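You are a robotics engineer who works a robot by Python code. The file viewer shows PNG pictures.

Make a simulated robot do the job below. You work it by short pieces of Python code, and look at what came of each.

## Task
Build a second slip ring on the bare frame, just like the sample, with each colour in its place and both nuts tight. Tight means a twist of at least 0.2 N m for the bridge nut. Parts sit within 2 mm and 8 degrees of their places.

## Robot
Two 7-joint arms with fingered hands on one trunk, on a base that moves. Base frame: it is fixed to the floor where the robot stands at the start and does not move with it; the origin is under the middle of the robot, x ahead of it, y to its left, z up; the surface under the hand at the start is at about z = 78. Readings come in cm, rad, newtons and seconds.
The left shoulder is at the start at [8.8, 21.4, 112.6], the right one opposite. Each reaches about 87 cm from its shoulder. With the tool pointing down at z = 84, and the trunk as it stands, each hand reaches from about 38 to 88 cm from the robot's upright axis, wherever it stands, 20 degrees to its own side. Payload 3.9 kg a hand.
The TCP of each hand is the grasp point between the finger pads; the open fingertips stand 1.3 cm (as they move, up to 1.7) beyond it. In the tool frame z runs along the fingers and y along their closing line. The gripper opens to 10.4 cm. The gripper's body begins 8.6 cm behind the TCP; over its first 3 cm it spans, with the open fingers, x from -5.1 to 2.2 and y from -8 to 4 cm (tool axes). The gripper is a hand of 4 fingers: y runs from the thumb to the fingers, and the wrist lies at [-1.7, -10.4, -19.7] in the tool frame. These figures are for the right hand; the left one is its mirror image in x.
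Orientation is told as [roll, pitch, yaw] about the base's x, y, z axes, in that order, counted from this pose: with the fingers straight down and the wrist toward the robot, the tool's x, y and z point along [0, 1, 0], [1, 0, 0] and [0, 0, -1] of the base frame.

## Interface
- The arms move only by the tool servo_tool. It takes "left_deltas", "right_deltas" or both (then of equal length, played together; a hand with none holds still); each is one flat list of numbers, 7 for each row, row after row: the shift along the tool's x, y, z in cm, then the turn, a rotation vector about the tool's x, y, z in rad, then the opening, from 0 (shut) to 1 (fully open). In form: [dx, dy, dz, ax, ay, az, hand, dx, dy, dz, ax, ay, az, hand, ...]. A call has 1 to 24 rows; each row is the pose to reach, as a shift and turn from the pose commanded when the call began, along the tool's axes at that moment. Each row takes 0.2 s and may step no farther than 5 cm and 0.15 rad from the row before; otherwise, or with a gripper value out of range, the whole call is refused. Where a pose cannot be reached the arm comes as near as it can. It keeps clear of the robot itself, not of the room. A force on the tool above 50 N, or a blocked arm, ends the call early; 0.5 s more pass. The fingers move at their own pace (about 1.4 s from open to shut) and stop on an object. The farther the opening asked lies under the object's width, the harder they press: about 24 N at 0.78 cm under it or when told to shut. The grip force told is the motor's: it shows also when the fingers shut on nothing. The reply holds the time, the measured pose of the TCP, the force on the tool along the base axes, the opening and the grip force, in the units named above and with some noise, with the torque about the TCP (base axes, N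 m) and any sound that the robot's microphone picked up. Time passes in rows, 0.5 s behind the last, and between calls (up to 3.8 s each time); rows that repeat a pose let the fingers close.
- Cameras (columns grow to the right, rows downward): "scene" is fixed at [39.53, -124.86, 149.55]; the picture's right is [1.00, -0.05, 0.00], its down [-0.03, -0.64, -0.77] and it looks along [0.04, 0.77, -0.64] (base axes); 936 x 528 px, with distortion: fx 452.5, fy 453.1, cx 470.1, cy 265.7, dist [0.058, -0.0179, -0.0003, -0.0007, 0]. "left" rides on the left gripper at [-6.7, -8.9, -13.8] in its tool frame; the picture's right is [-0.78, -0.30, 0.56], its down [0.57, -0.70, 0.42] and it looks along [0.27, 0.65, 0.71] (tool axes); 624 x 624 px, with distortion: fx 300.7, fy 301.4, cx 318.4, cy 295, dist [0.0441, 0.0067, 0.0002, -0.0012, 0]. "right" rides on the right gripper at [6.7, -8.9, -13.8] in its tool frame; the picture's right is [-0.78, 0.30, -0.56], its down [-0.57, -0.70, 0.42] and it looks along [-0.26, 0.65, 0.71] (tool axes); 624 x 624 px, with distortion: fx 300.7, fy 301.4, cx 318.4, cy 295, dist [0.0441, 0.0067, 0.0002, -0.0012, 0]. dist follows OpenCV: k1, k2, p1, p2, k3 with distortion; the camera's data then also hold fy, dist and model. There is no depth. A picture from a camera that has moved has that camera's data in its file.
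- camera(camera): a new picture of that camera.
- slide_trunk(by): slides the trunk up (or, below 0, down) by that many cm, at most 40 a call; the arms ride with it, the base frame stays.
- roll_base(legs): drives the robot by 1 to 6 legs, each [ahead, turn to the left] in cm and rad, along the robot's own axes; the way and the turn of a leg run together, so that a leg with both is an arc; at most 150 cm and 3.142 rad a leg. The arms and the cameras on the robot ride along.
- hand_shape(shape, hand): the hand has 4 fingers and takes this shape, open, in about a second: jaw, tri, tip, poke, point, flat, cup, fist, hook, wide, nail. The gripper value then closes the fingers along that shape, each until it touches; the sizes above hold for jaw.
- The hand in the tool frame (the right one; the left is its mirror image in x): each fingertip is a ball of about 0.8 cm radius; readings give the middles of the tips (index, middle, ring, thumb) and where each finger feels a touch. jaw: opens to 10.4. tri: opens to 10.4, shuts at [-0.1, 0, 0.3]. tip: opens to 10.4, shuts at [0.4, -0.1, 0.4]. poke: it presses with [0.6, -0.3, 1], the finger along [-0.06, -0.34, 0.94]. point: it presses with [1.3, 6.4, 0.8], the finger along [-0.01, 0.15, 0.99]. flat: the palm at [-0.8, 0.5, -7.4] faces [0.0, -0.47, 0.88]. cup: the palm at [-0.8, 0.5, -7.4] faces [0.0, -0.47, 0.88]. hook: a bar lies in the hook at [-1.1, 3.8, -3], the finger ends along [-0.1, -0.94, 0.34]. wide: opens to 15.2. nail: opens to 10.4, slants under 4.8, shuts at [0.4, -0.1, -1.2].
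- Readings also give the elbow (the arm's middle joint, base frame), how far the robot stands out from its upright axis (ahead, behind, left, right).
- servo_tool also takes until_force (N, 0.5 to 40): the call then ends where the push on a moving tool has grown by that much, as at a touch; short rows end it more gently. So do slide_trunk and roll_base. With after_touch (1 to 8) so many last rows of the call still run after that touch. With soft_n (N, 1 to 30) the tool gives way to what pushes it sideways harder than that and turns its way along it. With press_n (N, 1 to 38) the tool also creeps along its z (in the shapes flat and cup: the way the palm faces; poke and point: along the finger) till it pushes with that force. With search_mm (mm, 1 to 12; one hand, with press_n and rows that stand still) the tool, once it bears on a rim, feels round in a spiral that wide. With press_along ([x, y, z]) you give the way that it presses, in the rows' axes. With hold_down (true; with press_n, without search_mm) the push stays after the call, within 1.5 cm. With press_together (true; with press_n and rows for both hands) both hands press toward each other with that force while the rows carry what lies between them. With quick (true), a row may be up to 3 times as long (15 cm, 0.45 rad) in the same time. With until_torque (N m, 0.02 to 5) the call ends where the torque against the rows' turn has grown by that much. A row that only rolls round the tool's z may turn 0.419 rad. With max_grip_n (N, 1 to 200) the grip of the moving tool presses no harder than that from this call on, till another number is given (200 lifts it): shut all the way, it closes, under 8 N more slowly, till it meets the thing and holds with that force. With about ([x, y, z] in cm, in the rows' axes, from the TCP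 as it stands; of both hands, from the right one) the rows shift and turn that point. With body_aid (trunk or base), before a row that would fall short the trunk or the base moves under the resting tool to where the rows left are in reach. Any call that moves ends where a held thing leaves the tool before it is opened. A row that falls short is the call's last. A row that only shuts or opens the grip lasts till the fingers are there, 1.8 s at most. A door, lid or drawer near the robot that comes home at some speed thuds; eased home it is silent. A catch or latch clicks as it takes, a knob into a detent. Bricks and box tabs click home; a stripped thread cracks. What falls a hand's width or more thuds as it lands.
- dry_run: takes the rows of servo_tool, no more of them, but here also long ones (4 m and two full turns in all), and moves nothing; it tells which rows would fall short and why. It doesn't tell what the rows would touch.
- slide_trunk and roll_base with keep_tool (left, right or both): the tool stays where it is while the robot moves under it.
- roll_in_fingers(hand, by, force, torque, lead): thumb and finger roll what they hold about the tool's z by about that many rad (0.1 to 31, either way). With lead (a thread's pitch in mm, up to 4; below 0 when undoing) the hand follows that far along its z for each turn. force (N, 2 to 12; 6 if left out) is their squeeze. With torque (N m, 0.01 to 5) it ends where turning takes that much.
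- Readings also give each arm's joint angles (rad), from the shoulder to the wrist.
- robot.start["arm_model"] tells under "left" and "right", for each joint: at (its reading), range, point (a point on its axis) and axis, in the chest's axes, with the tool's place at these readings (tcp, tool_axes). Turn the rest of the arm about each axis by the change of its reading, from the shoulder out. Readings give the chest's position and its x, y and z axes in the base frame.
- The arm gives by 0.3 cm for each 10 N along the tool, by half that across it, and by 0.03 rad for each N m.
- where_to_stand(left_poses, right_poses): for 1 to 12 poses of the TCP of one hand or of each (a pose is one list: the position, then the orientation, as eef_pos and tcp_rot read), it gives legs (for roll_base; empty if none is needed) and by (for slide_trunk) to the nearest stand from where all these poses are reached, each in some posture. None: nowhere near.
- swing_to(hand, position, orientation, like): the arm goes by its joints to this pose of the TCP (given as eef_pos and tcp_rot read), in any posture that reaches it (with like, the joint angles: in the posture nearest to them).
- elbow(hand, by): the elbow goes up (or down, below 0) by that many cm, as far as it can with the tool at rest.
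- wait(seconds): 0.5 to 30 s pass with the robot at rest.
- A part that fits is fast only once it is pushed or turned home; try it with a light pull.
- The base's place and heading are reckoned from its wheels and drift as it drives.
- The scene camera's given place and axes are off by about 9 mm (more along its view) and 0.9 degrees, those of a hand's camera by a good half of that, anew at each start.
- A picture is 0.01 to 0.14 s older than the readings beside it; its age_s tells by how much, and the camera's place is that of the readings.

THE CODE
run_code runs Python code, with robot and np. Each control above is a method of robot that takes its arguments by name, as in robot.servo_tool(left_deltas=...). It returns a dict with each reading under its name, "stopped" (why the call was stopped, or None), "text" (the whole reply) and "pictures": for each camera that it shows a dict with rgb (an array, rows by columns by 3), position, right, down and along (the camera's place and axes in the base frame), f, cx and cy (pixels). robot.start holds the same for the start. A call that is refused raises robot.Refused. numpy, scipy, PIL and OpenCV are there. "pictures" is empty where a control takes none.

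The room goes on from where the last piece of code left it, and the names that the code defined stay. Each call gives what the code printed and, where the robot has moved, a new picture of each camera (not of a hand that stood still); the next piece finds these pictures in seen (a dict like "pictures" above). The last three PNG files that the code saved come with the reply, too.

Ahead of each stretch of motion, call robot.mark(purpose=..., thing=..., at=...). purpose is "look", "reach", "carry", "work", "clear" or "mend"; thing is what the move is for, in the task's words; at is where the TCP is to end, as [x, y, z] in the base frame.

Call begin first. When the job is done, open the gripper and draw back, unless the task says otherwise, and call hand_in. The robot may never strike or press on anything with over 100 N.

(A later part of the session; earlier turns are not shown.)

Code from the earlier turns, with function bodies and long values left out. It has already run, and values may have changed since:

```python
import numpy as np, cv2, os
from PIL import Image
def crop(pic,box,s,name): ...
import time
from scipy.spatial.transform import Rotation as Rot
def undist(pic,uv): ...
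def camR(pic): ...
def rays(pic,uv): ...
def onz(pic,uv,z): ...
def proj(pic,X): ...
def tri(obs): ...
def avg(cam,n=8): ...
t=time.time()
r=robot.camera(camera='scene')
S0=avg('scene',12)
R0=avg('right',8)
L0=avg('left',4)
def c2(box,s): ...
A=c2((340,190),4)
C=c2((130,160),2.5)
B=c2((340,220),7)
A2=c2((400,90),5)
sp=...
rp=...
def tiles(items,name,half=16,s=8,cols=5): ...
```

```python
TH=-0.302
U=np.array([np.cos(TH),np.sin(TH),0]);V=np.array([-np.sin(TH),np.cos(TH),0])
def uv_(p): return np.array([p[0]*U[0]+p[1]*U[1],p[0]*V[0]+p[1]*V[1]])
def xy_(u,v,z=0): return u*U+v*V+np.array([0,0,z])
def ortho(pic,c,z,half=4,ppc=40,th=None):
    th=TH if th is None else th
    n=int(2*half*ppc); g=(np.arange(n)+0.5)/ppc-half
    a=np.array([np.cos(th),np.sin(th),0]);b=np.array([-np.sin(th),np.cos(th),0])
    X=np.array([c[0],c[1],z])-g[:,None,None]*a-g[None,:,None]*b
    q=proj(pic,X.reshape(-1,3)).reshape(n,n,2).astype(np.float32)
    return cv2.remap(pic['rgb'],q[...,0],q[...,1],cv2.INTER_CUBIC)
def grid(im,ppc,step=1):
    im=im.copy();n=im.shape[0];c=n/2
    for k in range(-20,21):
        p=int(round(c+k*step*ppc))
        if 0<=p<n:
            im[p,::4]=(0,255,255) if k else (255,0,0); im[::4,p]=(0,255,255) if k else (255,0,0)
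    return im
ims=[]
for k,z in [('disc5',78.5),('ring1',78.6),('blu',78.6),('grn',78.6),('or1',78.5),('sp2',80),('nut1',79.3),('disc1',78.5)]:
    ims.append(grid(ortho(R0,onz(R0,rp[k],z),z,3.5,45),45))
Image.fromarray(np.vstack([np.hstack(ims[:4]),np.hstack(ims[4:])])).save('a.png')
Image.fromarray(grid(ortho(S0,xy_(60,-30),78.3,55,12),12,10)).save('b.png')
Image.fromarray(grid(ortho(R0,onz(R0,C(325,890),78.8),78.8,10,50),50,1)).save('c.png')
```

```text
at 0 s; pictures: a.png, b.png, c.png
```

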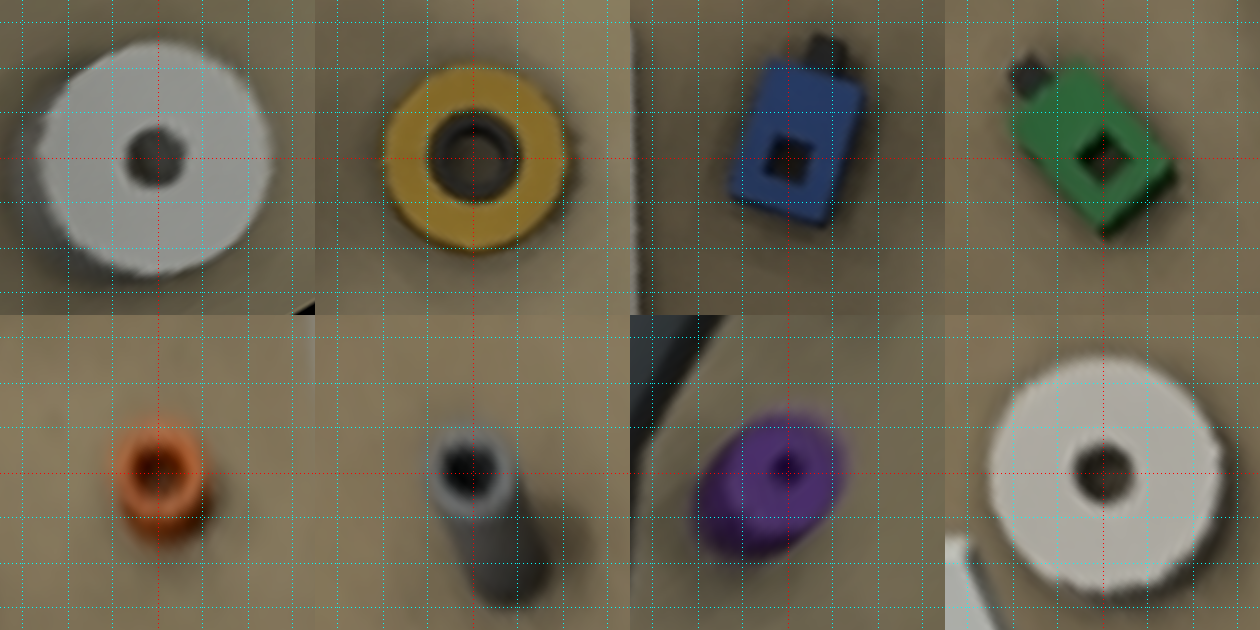

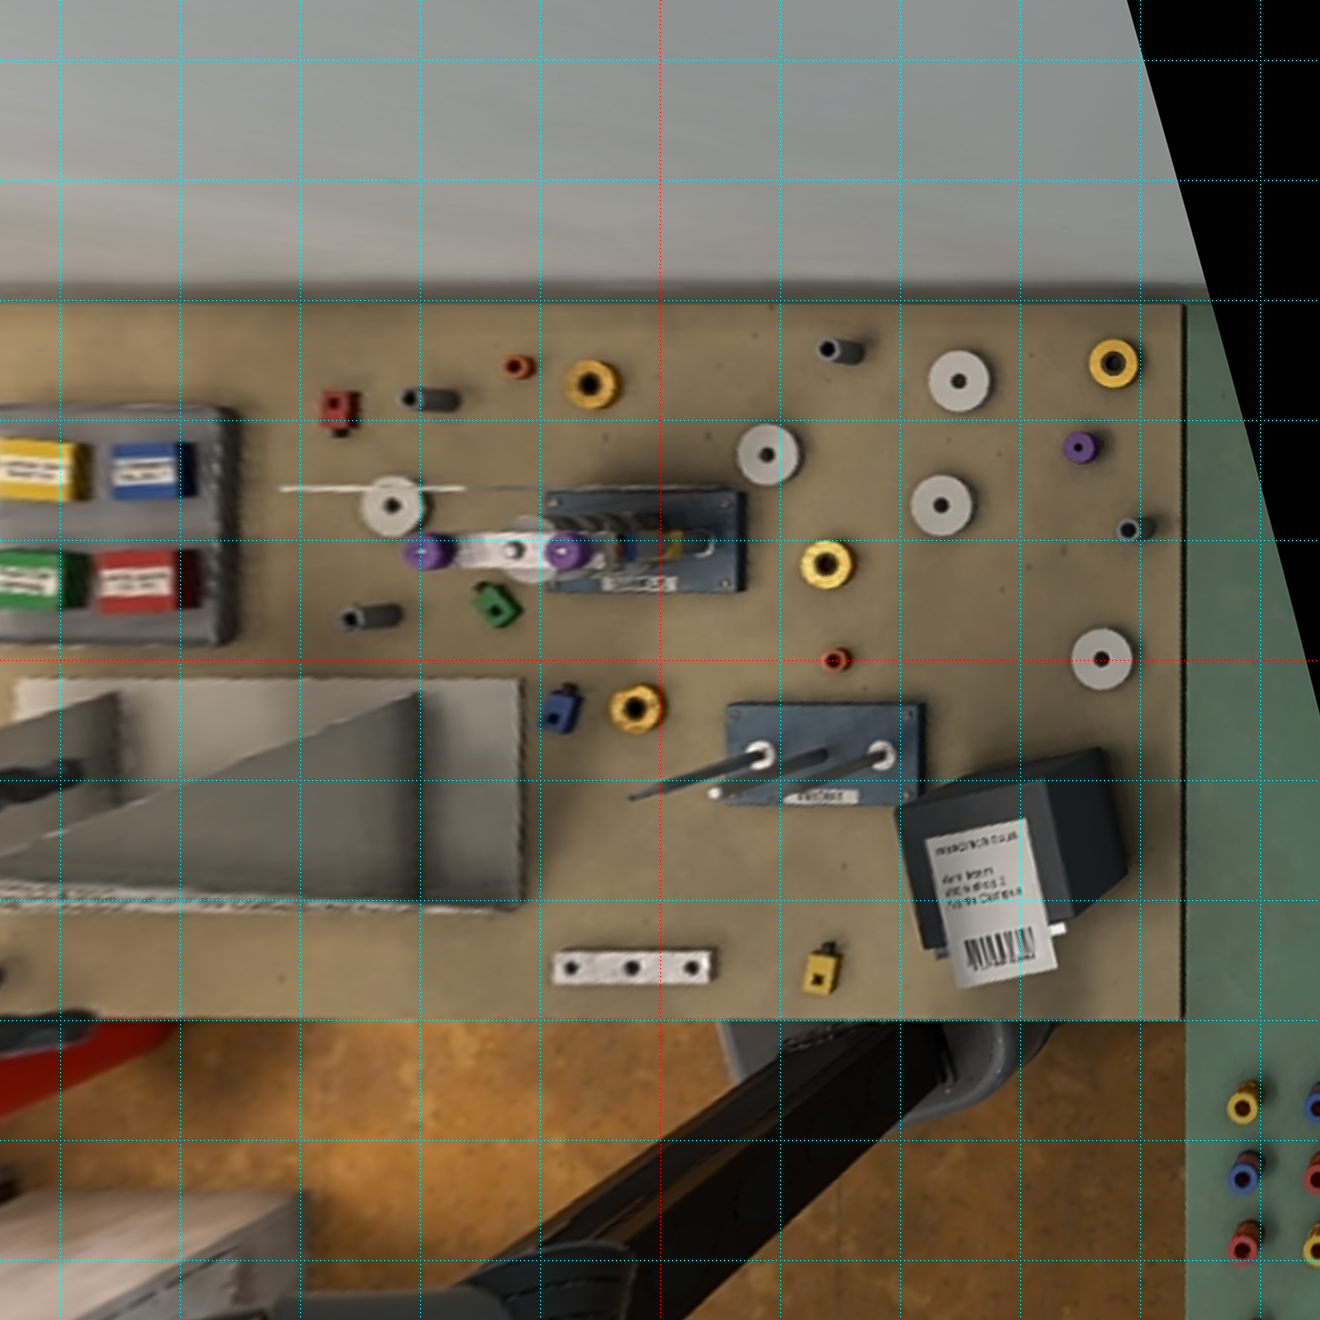

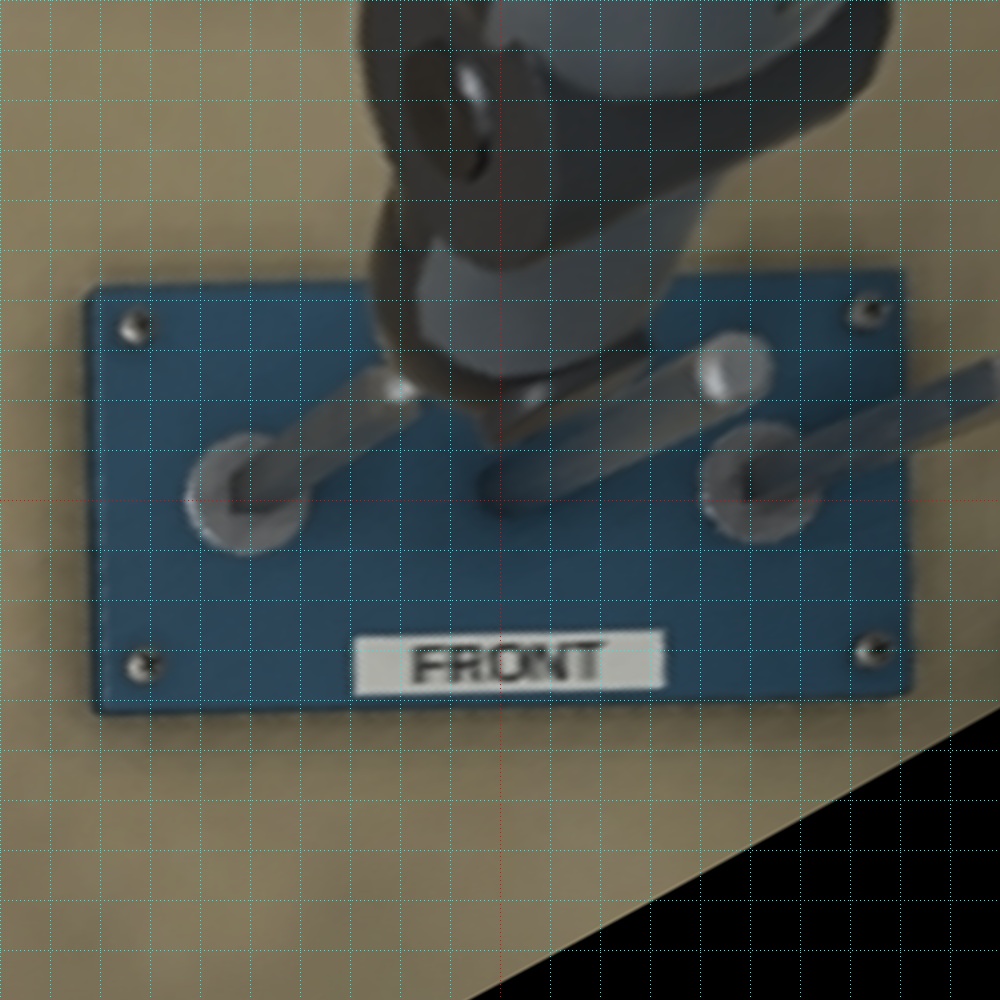

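```python
def T_(p): return np.r_[uv_(p),p[2]].round(1)
for n,o in dict(signTopNear=[(S0,A2(410,310)),(R0,(170,215))],signTopFar=[(S0,A2(580,0)),(L0,(250,503))],
   cardL=[(S0,A(907,117)),(R0,C(455,200))],cardR=[(S0,A(886,245)),(R0,C(600,367))],
   signbase=[(S0,A(626,250)),(R0,C(62,417))]).items():
    X,e=tri(o);print(n,T_(X),e)
for z in [84,86,88]:
  print(z,[T_(onz(S0,uv,z)) for uv in [(356,333),(415,336),(405,388),(339,386),(333,339),(323,375)]])
print([T_(onz(S0,uv,78)) for uv in [(346,411),(407,412),(416,362)]])
crop(S0,(300,300,460,440),7,'a.png')
crop(S0,(190,0,640,400),3,'b.png')
print(T_(onz(S0,(420,176),0)),T_(onz(S0,(374,193),0)),T_(onz(S0,(400,160),0)))
```

```text
signTopNear [ 53.6 -17.5 104.3] [array([-2.1,  2.2]), array([ 3.4, -9.7])]
signTopFar [ 53.4  24.8 103.8] [array([-1.9,  0.4]), array([-1.3, -7.2])]
cardL [ 74.3 -22.8  94. ] [array([-0.4,  0.4]), array([ 0.3, -0.8])]
cardR [ 74.3 -35.1  94.4] [array([-1.1,  0.9]), array([ 0.7, -1.9])]
signbase [ 57.7 -17.6  77.3] [array([-2.5,  1.2]), array([ 2.6, -4.8])]
84 [array([ 39.1, -56.5,  84. ]), array([ 50.2, -54.4,  84. ]), array([ 52.6, -65.8,  84. ]), array([ 41.6, -68.1,  84. ]), array([ 35.6, -58.9,  84. ]), array([ 37.8, -66.8,  84. ])]
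86 [array([ 40.2, -58.1,  86. ]), array([ 51. , -56.1,  86. ]), array([ 53.3, -67. ,  86. ]), array([ 42.6, -69.3,  86. ]), array([ 36.8, -60.4,  86. ]), array([ 39., -68.,  86.])]
88 [array([ 41.3, -59.6,  88. ]), array([ 51.7, -57.7,  88. ]), array([ 53.9, -68.3,  88. ]), array([ 43.6, -70.5,  88. ]), array([ 38. , -61.9,  88. ]), array([ 40.1, -69.2,  88. ])]
[array([ 42.2, -69. ,  78. ]), array([ 52.7, -66.5,  78. ]), array([ 50.5, -55.8,  78. ])]
[-26.3 147.6   0. ] [-47.1 119.4   0. ] [-47.7 165.7   0. ]
at 0 s; pictures: a.png, b.png
```

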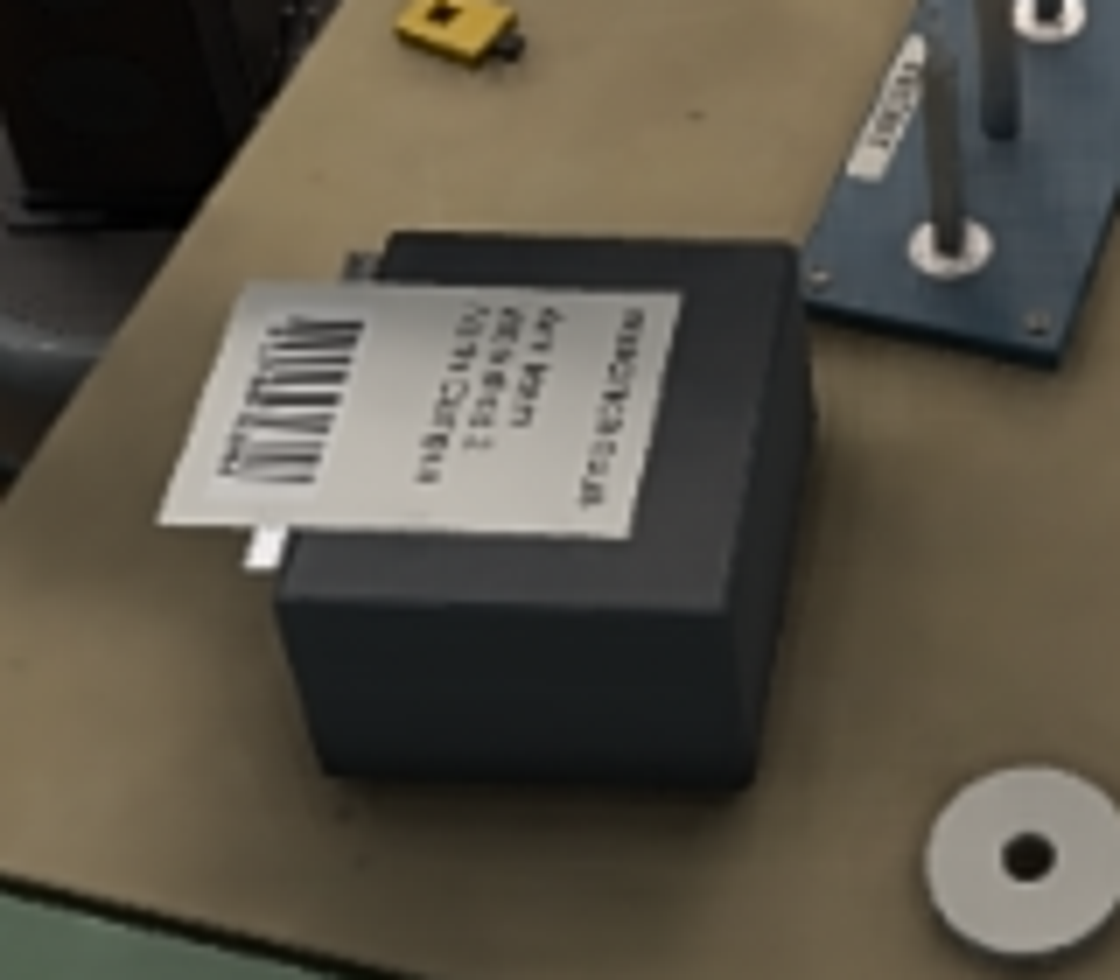

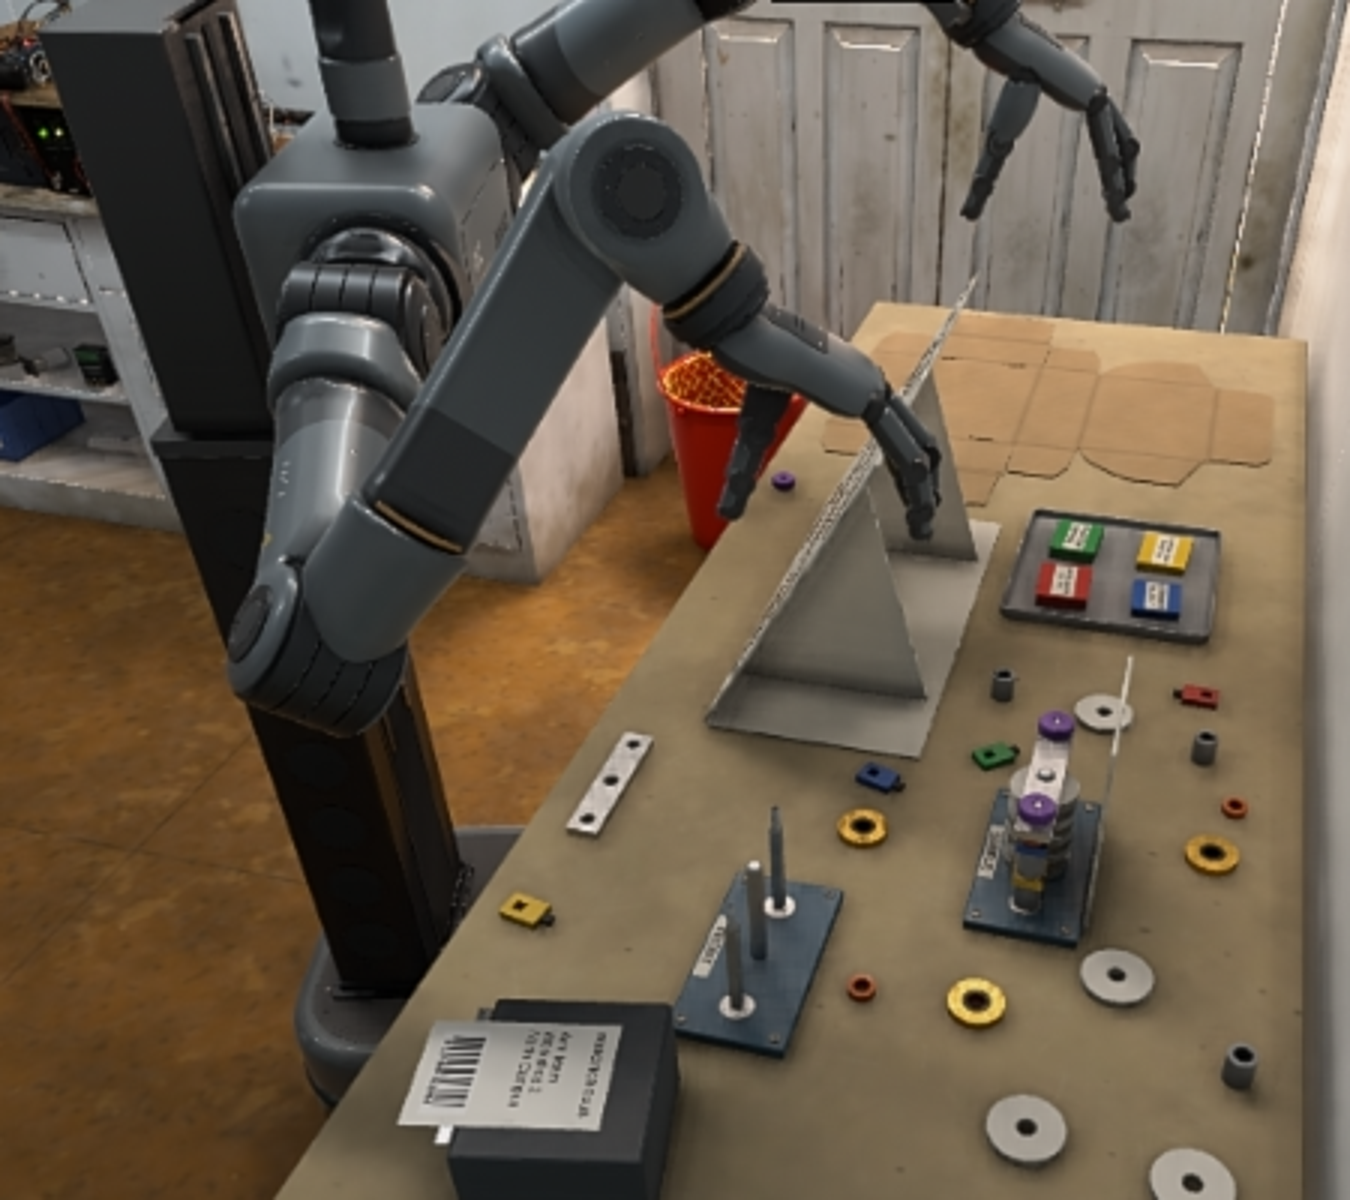

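```python
R_DOWN=np.array([[0,1,0],[1,0,0],[0,0,-1]],float).T
def Rtool(rpy): return Rot.from_euler('xyz',rpy).as_matrix()@R_DOWN
def rpy_of(R): return Rot.from_matrix(R@R_DOWN.T).as_euler('xyz')
def Rpsi(psi,tx=0,ty=0):  # yaw rel. to table (deg), then tilt about tool x, tool y (deg)
    return Rot.from_euler('z',TH+np.radians(psi)).as_matrix()@R_DOWN@Rot.from_euler('xy',[tx,ty],degrees=True).as_matrix()
def pose(u,v,z,psi=0,tx=0,ty=0): return [float(x) for x in np.r_[xy_(u,v,z),rpy_of(Rpsi(psi,tx,ty))]]
for name,ps in dict(frame=[pose(52,-44,88)],ring4=[pose(84.8,-68,79)],both=[pose(52,-44,88),pose(84.8,-68,79,45)],
    all=[pose(52,-44,88),pose(84.8,-68,79,45),pose(81,-3,79,90)],far=[pose(110,-44,100)],far2=[pose(98,-44,100)]).items():
    try:
        r=robot.where_to_stand(right_poses=ps); print(name,r['text'])
        if r.get('legs') is not None:
            x=y=h=0
            for a,t in r['legs']:
                if abs(t)<1e-6: x+=a*np.cos(h);y+=a*np.sin(h)
                else: x+=a/t*(np.sin(h+t)-np.sin(h)); y+=-a/t*(np.cos(h+t)-np.cos(h)); h+=t
            print('   ->',uv_([x,y]).round(1),round(np.degrees(h-TH),1))
    except robot.Refused as e: print(name,e)
```

```text
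frame legs: []
by: 0.0
   -> [0. 0.] 17.3
ring4 legs: [[0.0, 1.429], [-53.03, 0.0], [0.0, -0.382]]
by: 0.0
   -> [  8.5 -52.4] 77.3
both legs: [[0.0, 1.429], [-53.03, 0.0], [0.0, -0.382]]
by: -30.0
   -> [  8.5 -52.4] 77.3
all legs: None
by: None
far legs: [[0.0, -0.412], [130.98, 0.0], [0.0, 0.15]]
by: 0.0
   -> [130.2 -14.4] 2.3
far2 legs: [[0.0, -0.36], [128.16, 0.0], [0.0, 0.098]]
by: 0.0
   -> [127.9  -7.4] 2.3
at 0 s; pictures: scene
```

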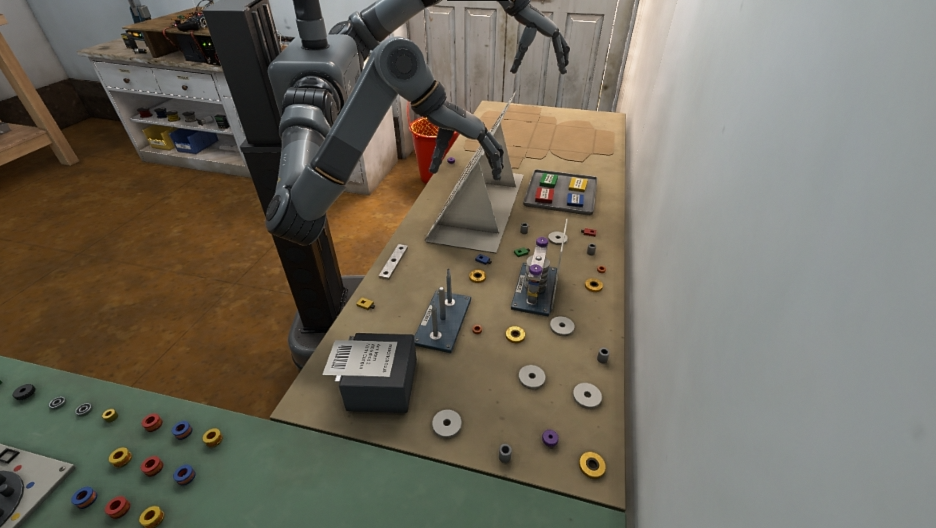

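```python
def legs_end(legs,x=0,y=0,h=0):
    for a,t in legs:
        if abs(t)<1e-6: x+=a*np.cos(h);y+=a*np.sin(h)
        else: x+=a/t*(np.sin(h+t)-np.sin(h)); y+=-a/t*(np.cos(h+t)-np.cos(h)); h+=t
    return x,y,h
def wts(name,**kw):
    try:
        r=robot.where_to_stand(**kw)
        if r.get('legs') is not None:
            x,y,h=legs_end(r['legs']); print(name,'->',uv_([x,y]).round(1),round(np.degrees(h-TH),1),r['by'])
        else: print(name,None)
    except robot.Refused as e: print(name,e)
for u in [86,88,90,92,94,96]:
    wts(u,right_poses=[pose(u,-30,100)])
for u in [76,80,84,88]:
    wts(('two',u),right_poses=[pose(u,-50,100)],left_poses=[pose(u,-8,100)])
AM=robot.start['arm_model']
def fk(hand,q,full=False):
    m=AM[hand]; R=np.eye(3); t=np.zeros(3); pts=[];axs=[]
    for i in range(7):
        p=np.array(m['point'][i]);a=np.array(m['axis'][i]);a=a/np.linalg.norm(a)
        pts.append(R@p+t);axs.append(R@a)
        Ri=Rot.from_rotvec(a*(q[i]-m['at'][i])).as_matrix()
        t=R@(p-Ri@p)+t; R=R@Ri
    P=R@np.array(m['tcp'])+t; Rt=R@np.array(m['tool_axes']).T
    return (P,Rt,np.array(pts),np.array(axs)) if full else (P,Rt)
P_,R_,pts,axs=fk('right',np.zeros(7),True);print(pts.round(1),axs.round(2),P_.round(1),R_.round(2))
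P_,R_,pts,axs=fk('left',np.zeros(7),True);print(pts.round(1),axs.round(2),P_.round(1),R_.round(2))
```

```text
86 -> [ 2.2 -7.2] 47.3 10.0
88 -> [  6.7 -21.5] 77.3 0.0
90 -> [  6.7 -21.5] 77.3 0.0
92 -> [  6.7 -21.5] 77.3 10.0
94 -> [  6.7 -21.5] 77.3 10.0
96 -> [  6.7 -21.5] 77.3 10.0
('two', 76) -> [  6.7 -21.5] 2.3 10.0
('two', 80) -> [  8.9 -28.6] 2.3 10.0
('two', 84) -> [  8.9 -28.6] 2.3 10.0
('two', 88) None
[[  7.  -15.3   0. ]
 [  7.  -22.3   0. ]
 [  7.  -22.3  -8.7]
 [ 10.  -22.3 -28.9]
 [  7.  -22.3 -39.8]
 [  7.  -28.5 -63. ]
 [  7.  -28.5 -68.5]] [[ 0.   -0.96  0.3 ]
 [-1.   -0.   -0.  ]
 [ 0.   -0.   -1.  ]
 [-0.   -1.    0.  ]
 [ 0.   -0.   -1.  ]
 [-0.   -1.    0.  ]
 [ 0.   -0.   -1.  ]] [  3.5 -26.8 -85. ] [[ 0.   0.8 -0.6]
 [ 1.  -0.  -0. ]
 [-0.  -0.6 -0.8]]
[[  7.   15.4   0. ]
 [  7.   22.3   0. ]
 [  7.   22.3  -8.7]
 [ 10.   22.3 -28.9]
 [  7.   22.3 -39.8]
 [  7.   28.5 -63. ]
 [  7.   28.5 -68.5]] [[ 0.   -0.96 -0.3 ]
 [ 1.   -0.    0.  ]
 [-0.    0.    1.  ]
 [-0.   -1.    0.  ]
 [-0.    0.    1.  ]
 [-0.   -1.   -0.  ]
 [-0.   -0.    1.  ]] [  3.5  26.8 -85. ] [[ 0.   0.8 -0.6]
 [ 1.  -0.   0. ]
 [ 0.  -0.6 -0.8]]
at 0 s; pictures: scene
```

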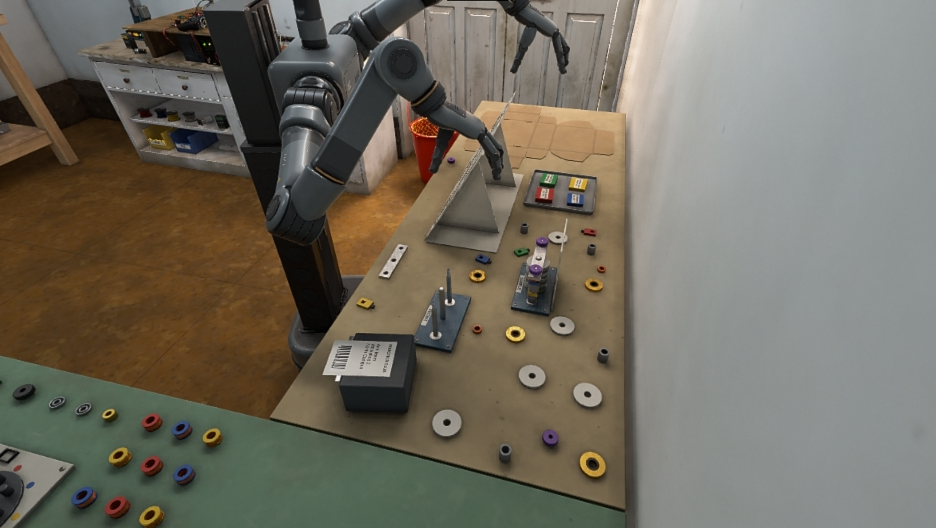

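```python
lib=r'''
def rodr(a,th):
    K=np.array([[0,-a[2],a[1]],[a[2],0,-a[0]],[-a[1],a[0],0]])
    return np.eye(3)+np.sin(th)[:,None,None]*K+(1-np.cos(th))[:,None,None]*(K@K)
def fkb(hand,Q):
    m=AM[hand];N=len(Q);R=np.tile(np.eye(3),(N,1,1));t=np.zeros((N,3));pts=[];axs=[]
    for i in range(7):
        p=np.array(m['point'][i]);a=np.array(m['axis'][i]);a=a/np.linalg.norm(a)
        pts.append(R@p+t);axs.append(R@a)
        Ri=rodr(a,Q[:,i]-m['at'][i])
        t=np.einsum('nij,nj->ni',R,p-Ri@p)+t;R=R@Ri
    return R@np.array(m['tcp'])+t,R@np.array(m['tool_axes']).T,np.stack(pts,1),np.stack(axs,1)
def ikb(hand,Pt,Rt,Q,it=40,marg=0.08):
    rg=np.array(AM[hand]['range']);lo=rg[:,0]+marg;hi=rg[:,1]-marg;Q=Q.copy()
    for k in range(it):
        P,R,pts,axs=fkb(hand,Q)
        e=np.c_[(Pt-P)/30,Rot.from_matrix(Rt@R.transpose(0,2,1)).as_rotvec()]
        J=np.concatenate([np.cross(axs,P[:,None]-pts)/30,axs],2).transpose(0,2,1)
        lam=(0.05*np.sum(e*e,1)+1e-4)[:,None,None]*np.eye(6)
        dq=np.einsum('nji,nj->ni',J,np.linalg.solve(J@J.transpose(0,2,1)+lam,e[...,None])[...,0])
        blk=((Q<=lo+1e-6)&(dq<0))|((Q>=hi-1e-6)&(dq>0))
        J=J*(~blk)[:,None,:]
        dq=np.einsum('nji,nj->ni',J,np.linalg.solve(J@J.transpose(0,2,1)+lam,e[...,None])[...,0])
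        Q=np.clip(Q+np.clip(dq,-.6,.6),lo,hi)
    P,R,pts,axs=fkb(hand,Q)
    ok=(np.linalg.norm(Pt-P,axis=1)<0.1)&(np.linalg.norm(Rot.from_matrix(Rt@R.transpose(0,2,1)).as_rotvec(),axis=1)<0.01)
    return Q,ok,pts,axs
def sdbox(p,lo,hi):
    lo=np.array(lo,float);hi=np.array(hi,float);d=np.abs(p-(lo+hi)/2)-(hi-lo)/2
    return np.linalg.norm(np.maximum(d,0),axis=-1)+np.minimum(d.max(-1),0)
def sdcyl(p,c,r,z1):
    d=np.stack([np.linalg.norm(p[...,:2]-np.array(c[:2]),axis=-1)-r,p[...,2]-z1],-1)
    return np.linalg.norm(np.maximum(d,0),axis=-1)+np.minimum(d.max(-1),0)
def env(p,skip=()):
    # p in table coordinates
    o={}
    o['table']=np.minimum(sdbox(p,(30.3,-75,60),(92,85,78)),sdbox(p,(-100,-150,60),(92,-73,78)))
    o['wall']=WALL-p[...,0]
    a=np.array([14.1,26.3]);L=np.linalg.norm(a);a=a/L
    s=(p[...,0]-39.5)*a[0]+(p[...,2]-78)*a[1];n=(p[...,0]-39.5)*a[1]-(p[...,2]-78)*a[0]
    q=np.stack([s,p[...,1],n],-1)
    o['sign']=sdbox(q,(0,-18,-.3),(L,25.2,.3))
    o['strut']=np.maximum(sdbox(p,(39.5,-10,78),(57.6,17,99)),np.maximum(-n,(p[...,0]-57.6)*0.95+(p[...,2]-78)*0.3))
    o['sample']=np.minimum(sdbox(p,(67,-35.2,78),(72.2,-22.0,88.3)),sdbox(p,(65.5,-36.8,78),(74.3,-20.5,78.9)))
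    o['card']=sdbox(p,(74.1,-35.2,78),(74.6,-22.5,94.5))
    o['printer']=sdbox(p,(36,-69.5,78),(52.7,-55.5,86.3))
    o['tray']=sdbox(p,(61,5.3,78),(81.5,27,80))
    o['frame']=np.minimum(np.minimum(sdcyl(p,(52,-39.3),.6,88.2),sdcyl(p,(52,-44.3),.6,87.6)),sdcyl(p,(52,-49.3),.6,88.2))
    for k in skip:o.pop(k,None)
    return o
def chain(pts,rs,n=3):
    out=[]
    for i in range(len(pts)-1):
        for t in np.arange(n)/n: out.append(np.r_[np.array(pts[i])*(1-t)+np.array(pts[i+1])*t,rs[i]*(1-t)+rs[i+1]*t])
    out.append(np.r_[pts[-1],rs[-1]]);return out
def handsph(w,hand='right'):
    h=w/2+.8;f=w/10.4
    s=chain([(0,-h,.2),(0,-2.6-2.6*f,-4.5),(0,-4.6,-9.5)],[.85,1.2,2.0])
    for x in(1.2,-1.1,-3.6):
        s+=chain([(x,h,.3),(x,2.4+3.9*f,-2),(x,3.2+2.4*f,-4.3),(x,2.3,-8.8)],[.85,1,1.15,1.4],2)
    for x in(0.2,-2.9): s+=chain([(x,1.3,-9.5),(x,-3,-12.3),(x*.3-1.2,-6.5,-15)],[2,2.4,3.3])
    s+=[np.array([-1.7,-7.5,-15.8,4.0]),np.array([-1.7,-10.4,-19.7,5.8]),np.array([6.7,-8.9,-13.8,2.0])]
    s=np.array(s)
    if hand=='left': s[:,0]*=-1
    return s
RT=np.array([U,V,[0,0,1]])
def handclear(P,R,w,hand='right',skip=(),names=False):
    s=handsph(w,hand);p=(P+s[:,:3]@R.T)@RT.T
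    o=env(p,skip);d={k:(v-s[:,3]).min() for k,v in o.items()}
    k=min(d,key=d.get)
    return (round(d[k],1),k) if names else d[k]
def armsph(pts,axs):
    S=pts[:,1];E=pts[:,3];W=pts[:,5];F0=pts[:,4];a=axs[:,4]
    Wf=F0+a*np.einsum('ni,ni->n',W-F0,a)[:,None]
    L=[S+(E-S)*t for t in(0,.25,.5,.75,1)]+[F0+(Wf-F0)*t for t in(-.2,0,.25,.5,.75,1)]+[W]
    return np.stack(L,1),np.array([6.5,6,6,6,6.5,5,5,4.5,4.5,4.5,5.5,5.8])
'''
WALL=90.5
exec(lib)
def chest_of(r): return np.array(r['chest position']),np.array(r['chest axes']).T
def drawsph(pic,Ps,rs,im,s,off):
    for p,r in zip(Ps,rs):
        q=(proj(pic,p)[0]-off+.5)*s; d=np.dot(p-pic['position'],pic['along'])
        cv2.circle(im,(int(q[0]),int(q[1])),int(r*pic['f']/d*s),(0,255,0),1)
st=robot.start
im=cv2.resize(S0['rgb'][0:270,250:600],None,fx=4,fy=4,interpolation=cv2.INTER_CUBIC)
for hand in['right','left']:
    s=handsph(10.4,hand);P_=np.array(st[hand+'_eef_pos']);R_=Rtool(st[hand+'_tcp_rot'])
    drawsph(S0,P_+s[:,:3]@R_.T,s[:,3],im,4,(250,0))
    _,_,pts,axs=fkb(hand,np.array([st[hand+'_joint angles']]));a,r=armsph(pts,axs)
    drawsph(S0,a[0]+st['chest position'],r,im,4,(250,0))
Image.fromarray(im).save('a.png')
```

```text
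at 0 s; pictures: a.png
```

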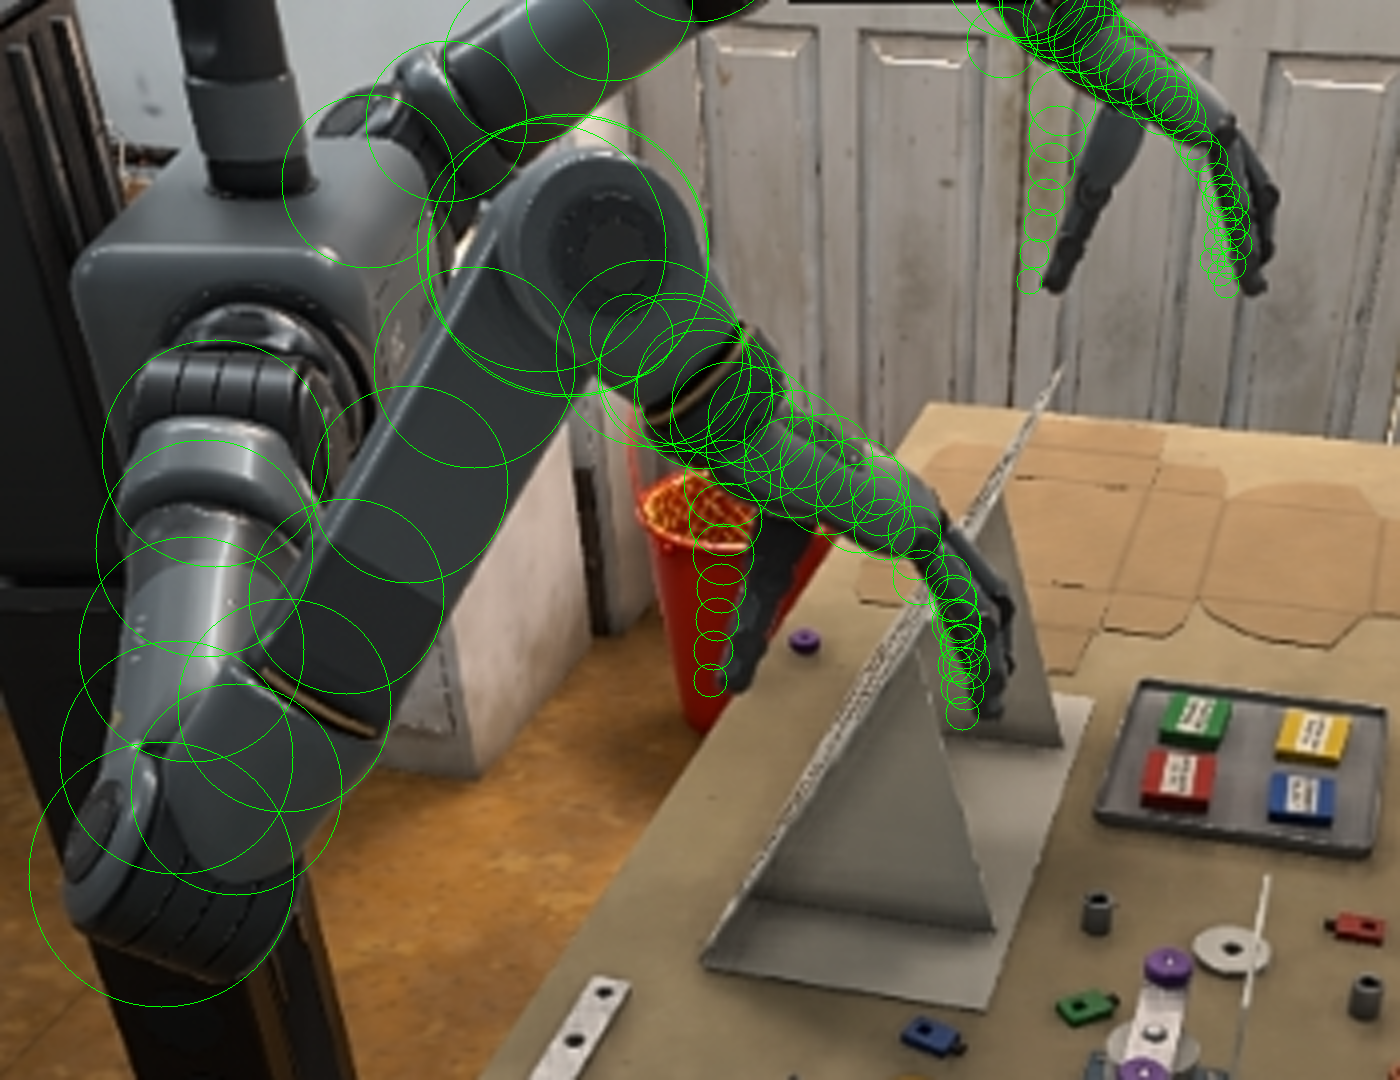

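```python
lib=lib.replace("(0,-2.6-2.6*f,-4.5),(0,-4.6,-9.5)],[.85,1.2,2.0]","(0,-2.4-2.3*f,-4.5),(0,-3.4,-9.5)],[.85,1.2,1.9]").replace("-19.7,5.8]","-19.7,5.2]")
exec(lib)
PARTS=dict(disc1=(72.5,-7.1,5),disc2=(77,-39.1,5),disc3=(73,-53.4,5),disc4=(83.4,-54.8,5),disc5=(60.1,-67.1,5),
ring1=(55.4,-28.3,4),ring2=(83,-24.1,4),ring3=(68,-43.8,4),ring4=(84.8,-68,4),
sp1=(63.4,-7.4,1.9),sp2=(81.5,-12.2,1.9),sp3=(85.6,-46.1,1.9),sp4=(71,-70.2,1.9),or1=(84.3,-17.8,1.9),or2=(60,-44.4,1.9),
yel=(34,-43.3,2.2),blu=(55.3,-21.9,2.2),grn=(64.3,-16,2.2),red=(81,-2.9,2.2),bridge=(34.5,-27.7,2.6),nut1=(77.7,-65.3,2.6),nut2=(32.8,27.8,2.6))
psis=np.arange(-180,180,15)
print('      ',' '.join(f'{p:4d}' for p in psis))
for k,(u,v,w) in PARTS.items():
    print(f'{k:6s}',' '.join(f"{min(9.9,handclear(xy_(u,v,79.2),Rpsi(p),w+1.2,skip=['table'])):4.1f}" for p in psis))
for k,ps in dict(red=[90,-90],grn=[135,-45],blu=[72,-108],yel=[77,-103]).items():
    u,v,w=PARTS[k]
    for p in ps: print(k,p,[(ty,handclear(xy_(u,v,79.2),Rpsi(p,0,ty),w+1.2,skip=['table'],names=True)) for ty in(-40,-20,0,20,40)])
```

```text
-180 -165 -150 -135 -120 -105  -90  -75  -60  -45  -30  -15    0   15   30   45   60   75   90  105  120  135  150  165
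disc1   2.4  3.2  4.6  5.0  5.7  7.2  7.6  7.2  6.9  6.2  5.0  4.5  4.5  5.2  6.2  6.0  3.7  1.9  1.5  2.4  3.3  2.4  2.9  2.3
disc2  -2.1 -1.3 -0.4 -0.6 -1.0 -1.9 -3.1 -3.4 -2.6 -1.6 -0.5  0.4  1.3  1.9  2.2  2.1  1.4  0.9  0.0 -1.1 -0.8 -1.2 -1.6 -2.2
disc3   1.9  2.7  4.1  4.5  4.5  3.7  4.2  5.9  5.1  5.6  7.2  8.6  9.9  9.2  8.8  9.5  9.9  9.9  9.9  8.0  5.6  3.7  2.4  1.8
disc4  -8.5 -7.7 -6.3 -5.9 -5.2 -3.7 -1.6  0.9  2.6  1.8  1.3  1.2  1.3  0.5  0.1  0.1  0.5  1.3  0.2 -2.4 -4.8 -6.7 -8.0 -8.6
disc5   1.6  0.8  0.4  0.4  0.8  1.8  2.7  3.5  3.7  3.3  2.7  2.4  2.3  2.4  2.7  3.3  4.1  4.9  4.9  3.9  2.9  2.1  1.6  1.5
ring1   3.4  2.9  2.7  2.7  1.9 -0.4 -2.9 -4.5 -2.6 -0.0  0.8 -0.4  1.7  4.4  4.1  3.9  3.5  3.9  3.8  2.8  3.0  4.4  3.9  3.8
ring2  -8.1 -7.3 -5.9 -5.5 -4.8 -3.3 -1.2  1.3  1.1 -0.8 -2.7 -3.1 -3.0 -2.3 -1.2 -0.3 -0.6 -2.1 -0.3 -2.0 -4.4 -6.3 -7.6 -8.2
ring3   2.7  1.0 -0.6 -1.1 -0.2  0.8 -1.9 -0.1  2.7  2.7  3.8  5.3  5.0  4.0  3.3  2.7  2.3  2.2  2.4  1.7  1.2  1.1  1.3  1.8
ring4  -9.9 -9.1 -7.7 -7.3 -6.6 -5.1 -3.0 -0.5  1.3  0.6  0.1 -0.0  0.1 -0.6 -1.1 -1.1 -0.8 -0.1 -1.2 -3.8 -6.2 -8.1 -9.4 -10.0
sp1     2.1  1.3  0.8  0.7  0.8  1.0  1.5  1.9 -0.2 -1.9 -3.0 -3.6 -3.5 -2.8 -2.5 -2.5 -0.2  2.3  3.8  3.3  2.8  2.3  2.0  1.9
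sp2    -6.6 -5.8 -4.4 -4.0 -3.3 -1.8  0.3  2.8  4.9  4.2  3.9  3.8  3.9  2.5  0.6 -0.4  0.2  1.7 -0.6 -0.5 -2.9 -4.8 -6.1 -6.7
sp3    -10.7 -9.9 -8.5 -8.1 -7.4 -5.9 -3.8 -1.3  0.8  0.1 -0.2 -0.3 -0.2 -1.0 -1.4 -1.6 -1.3 -0.7 -2.0 -4.6 -7.0 -8.9 -10.2 -10.8
sp4     3.9  4.7  6.1  6.5  7.2  8.7  9.9  9.9  9.9  9.9  9.9  9.6  9.5  8.4  7.9  8.1  9.6  9.9  9.9  9.9  7.6  5.7  4.4  3.8
or1    -9.4 -8.6 -7.2 -6.8 -6.1 -4.6 -2.5  0.0  2.1  1.4  1.1  1.0 -0.2 -0.9 -0.5 -0.3 -1.7 -1.1 -0.7 -3.3 -5.7 -7.6 -8.9 -9.5
or2     2.5  2.2  1.3  1.0  1.6  2.2  2.7  2.9  2.8  2.7  2.7  2.4  2.2  2.5  3.0  3.6  3.1  3.0  4.0  3.9  3.8  3.0  2.3  2.2
yel     6.7  6.7  6.3  6.3  6.6  7.1  7.1  7.2  6.5  5.9  5.9  6.5  7.3  7.9  7.8  7.4  6.8  6.1  5.9  6.2  5.6  4.8  5.0  5.5
blu     3.5  2.9  2.7  2.6  1.1 -0.5 -2.9 -5.3 -3.7 -4.1 -2.4 -1.5 -1.3 -0.0  1.6  4.0  4.7  5.1  5.8  6.0  5.3  4.5  4.0  3.8
grn    -1.1  0.3  2.7  2.0  1.4  0.9  0.9  1.2  0.6 -1.1 -2.2 -2.8 -2.7 -1.2  1.3  1.8  1.7  1.6  1.5  1.3  0.2 -0.6  0.0  0.9
red    -6.1 -5.3 -3.9 -3.5 -2.8 -1.3  0.8  3.3  4.9  4.7  4.3  4.2  4.4  3.6  3.1  3.0  3.2  3.5  2.6 -0.0 -2.4 -4.3 -5.6 -6.2
bridge  4.1  2.5  2.2  3.4  3.8  2.5  3.3  5.5  8.0  9.4  9.3  8.6  7.8  7.0  6.5  6.3  6.6  6.1  5.4  5.1  5.4  5.9  6.6  6.5
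nut1   -2.8 -2.0 -0.6 -0.2  0.5  2.0  4.1  6.6  8.6  7.9  7.5  7.4  7.6  6.8  6.3  6.2  6.5  7.1  5.9  3.3  0.9 -1.0 -2.3 -2.9
nut2    2.4  1.6  1.2  3.1  5.9  5.2  4.4  3.8  3.3  3.0  3.1  3.1  2.7  2.0  1.7  2.0  2.9  4.0  5.2  5.0  4.3  2.7  1.6  1.2
red 90 [(-40, (np.float64(3.4), 'tray')), (-20, (np.float64(3.6), 'tray')), (0, (np.float64(2.6), 'wall')), (20, (np.float64(-4.0), 'wall')), (40, (np.float64(-9.7), 'wall'))]
red -90 [(-40, (np.float64(-7.1), 'wall')), (-20, (np.float64(-3.5), 'wall')), (0, (np.float64(0.8), 'wall')), (20, (np.float64(4.5), 'tray')), (40, (np.float64(4.4), 'tray'))]
grn 135 [(-40, (np.float64(1.4), 'sample')), (-20, (np.float64(1.0), 'sample')), (0, (np.float64(-0.6), 'card')), (20, (np.float64(1.2), 'card')), (40, (np.float64(1.0), 'card'))]
grn -45 [(-40, (np.float64(1.3), 'sample')), (-20, (np.float64(1.1), 'sample')), (0, (np.float64(-1.1), 'sign')), (20, (np.float64(-4.4), 'sign')), (40, (np.float64(-4.6), 'sign'))]
blu 72 [(-40, (np.float64(1.6), 'sign')), (-20, (np.float64(3.6), 'sign')), (0, (np.float64(5.0), 'sample')), (20, (np.float64(3.5), 'sample')), (40, (np.float64(-0.3), 'sample'))]
blu -108 [(-40, (np.float64(0.5), 'sample')), (-20, (np.float64(3.4), 'sample')), (0, (np.float64(-0.0), 'sign')), (20, (np.float64(-5.8), 'strut')), (40, (np.float64(-3.7), 'sign'))]
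yel 77 [(-40, (np.float64(9.2), 'printer')), (-20, (np.float64(8.5), 'printer')), (0, (np.float64(6.0), 'printer')), (20, (np.float64(3.9), 'printer')), (40, (np.float64(0.5), 'printer'))]
yel -103 [(-40, (np.float64(0.2), 'frame')), (-20, (np.float64(3.4), 'frame')), (0, (np.float64(7.1), 'printer')), (20, (np.float64(7.8), 'printer')), (40, (np.float64(8.3), 'printer'))]
at 0 s; pictures: none, as the robot has not moved
```

```python
rng=np.random.default_rng(0)
def selfclear(a,r,hand='right'):
    p=a[:,2:]; rr=r[2:]
    d=np.minimum(sdbox(p,(-13,-13,-24),(11,13,12)),sdbox(p,(-24,-8,-100),(-8,8,25)))
    d=np.minimum(d,sdbox(p,(-8,-9,10),(12,9,55)))
    return (d-rr).min(1)
def evalposes(stand,poses,hand='right',ns=10,marg=0.15):
    ub,vb,ph,zc=stand
    c=xy_(ub,vb,zc);Rc=Rot.from_euler('z',TH+np.radians(ph)).as_matrix()
    Pt=np.repeat(np.array([(P-c)@Rc for P,R in poses]),ns,0);Rt=np.repeat(np.array([Rc.T@R for P,R in poses]),ns,0)
    rg=np.array(AM[hand]['range']);Q=rg[:,0]+(rg[:,1]-rg[:,0])*(0.1+0.8*rng.random((len(Pt),7)))
    Q,ok,pts,axs=ikb(hand,Pt,Rt,Q,30,marg)
    a,r=armsph(pts,axs);sc=selfclear(a,r)
    w=(a@Rc.T+c)@RT.T
    cl=np.min([(v-r).min(1) for v in env(w).values()],0)
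    s=np.where(ok,np.minimum(cl,sc+3),-9).reshape(-1,ns)
    return s.max(1),Q.reshape(-1,ns,7)[np.arange(len(poses)),s.argmax(1)]
G=dict(disc1=[(-45,0),(0,0),(45,0)],disc2=[(30,0)],disc4=[(-45,0),(-10,0),(75,0)],disc5=[(0,0),(60,0)],ring1=[(30,0),(90,0)],ring2=[(-65,0),(90,-20)],
ring4=[(-60,0),(-15,0),(75,-15)],sp1=[(90,0),(-80,0)],sp2=[(-45,0),(0,0),(75,0)],sp3=[(-60,0),(-15,0),(75,-15)],sp4=[(0,0),(60,0)],or1=[(-60,0),(-20,0)],
yelA=[(-103,0)],yelB=[(77,0)],bluA=[(-108,-15)],bluB=[(72,0)],grnA=[(135,-20)],grnB=[(-45,-20)],redA=[(-90,5)],redB=[(90,0)],bridge=[(0,0),(180,0)],nut1=[(0,0),(60,0)])
poses=[];lab=[]
for k,l in G.items():
    u,v,w=PARTS[k.rstrip('AB')]
    for p,ty in l: poses.append((xy_(u-.5,v,79.2),Rpsi(p,0,ty)));lab.append(k)
for k,v,p in[('L0',-39.3,0),('R0',-49.3,0),('L180',-39.3,180),('R180',-49.3,180)]:
    poses.append((xy_(52,v,88),Rpsi(p)));lab.append(k)
lab=np.array(lab);names=list(dict.fromkeys(lab))
t=time.time();RES={}
for ph in[20,40,60,80]:
  for vb in[-15,-25,-35,-45]:
    for zc in[110,120,130]:
        s,_=evalposes((6,vb,ph,zc),poses)
        RES[(ph,vb,zc)]=np.array([s[lab==n].max() for n in names])
print(time.time()-t)
for k,s in RES.items(): print(k,'fail:',' '.join(n for n,x in zip(names,s) if x<1))
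```

```text
8.692471027374268
(20, -15, 110) fail: sp1 yelA yelB redA redB L0
(20, -15, 120) fail: ring4 redA redB L0
(20, -15, 130) fail: ring2 ring4 redA redB nut1
(20, -25, 110) fail: yelA yelB grnB redA redB L0 R0
(20, -25, 120) fail: ring2 bluA redA redB
(20, -25, 130) fail: ring2 ring4 sp2 or1 grnB redA redB
(20, -35, 110) fail: ring2 sp1 or1 yelB grnB redA redB L0 R0
(20, -35, 120) fail: ring2 sp2 or1 yelA grnB redA redB R0
(20, -35, 130) fail: disc1 ring2 sp2 or1 bluA grnB redA redB
(20, -45, 110) fail: disc1 ring2 sp1 sp2 or1 yelB bluA grnB redA redB L0
(20, -45, 120) fail: disc1 ring2 sp1 sp2 or1 yelB bluA grnB redA redB
(20, -45, 130) fail: disc1 ring2 sp1 sp2 or1 bluA grnA grnB redA redB
(40, -15, 110) fail: ring2 yelA grnB redA bridge L0
(40, -15, 120) fail: ring4 yelA redA L0
(40, -15, 130) fail: ring4 yelA redA redB nut1
(40, -25, 110) fail: yelA yelB redA bridge L0 R0
(40, -25, 120) fail: yelA redA L0
(40, -25, 130) fail: redA redB L0
(40, -35, 110) fail: yelA yelB grnB redA redB L0 R0
(40, -35, 120) fail: yelB redA redB L0 R0
(40, -35, 130) fail: ring2 redA redB
(40, -45, 110) fail: ring2 sp1 yelB grnB redA redB L0 R0
(40, -45, 120) fail: ring2 sp1 sp2 or1 yelB grnB redA redB L0 R0
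(40, -45, 130) fail: disc1 ring2 sp2 or1 bluA grnB redA redB R0
(60, -15, 110) fail: yelA bridge L0
(60, -15, 120) fail: ring4
(60, -15, 130) fail: ring4 sp4 nut1
(60, -25, 110) fail: yelA bridge L0 R0 L180
(60, -25, 120) fail: yelA grnB L0
(60, -25, 130) fail: ring4 redA L0
(60, -35, 110) fail: yelA yelB redA L0 R0
(60, -35, 120) fail: redA L0 R0
(60, -35, 130) fail: redA redB L0 R0
(60, -45, 110) fail: yelA yelB redA redB L0 R0
(60, -45, 120) fail: redA redB L0 R0
(60, -45, 130) fail: ring2 redA redB R0
(80, -15, 110) fail: ring4 sp4 bridge nut1
(80, -15, 120) fail: ring4 sp4 bridge nut1
(80, -15, 130) fail: disc4 disc5 ring4 sp4 redB nut1
(80, -25, 110) fail: yelA redA bridge L180
(80, -25, 120) fail: ring4 yelA bluB bridge
(80, -25, 130) fail: ring4 sp4 nut1
(80, -35, 110) fail: yelA yelB redA bridge L0 R180
(80, -35, 120) fail: redA L0
(80, -35, 130) fail: redA
(80, -45, 110) fail: yelA yelB redA bridge L0 R0 R180
(80, -45, 120) fail: yelA redA L0 R0
(80, -45, 130) fail: redA redB L0 R0
at 0 s; pictures: none, as the robot has not moved
```

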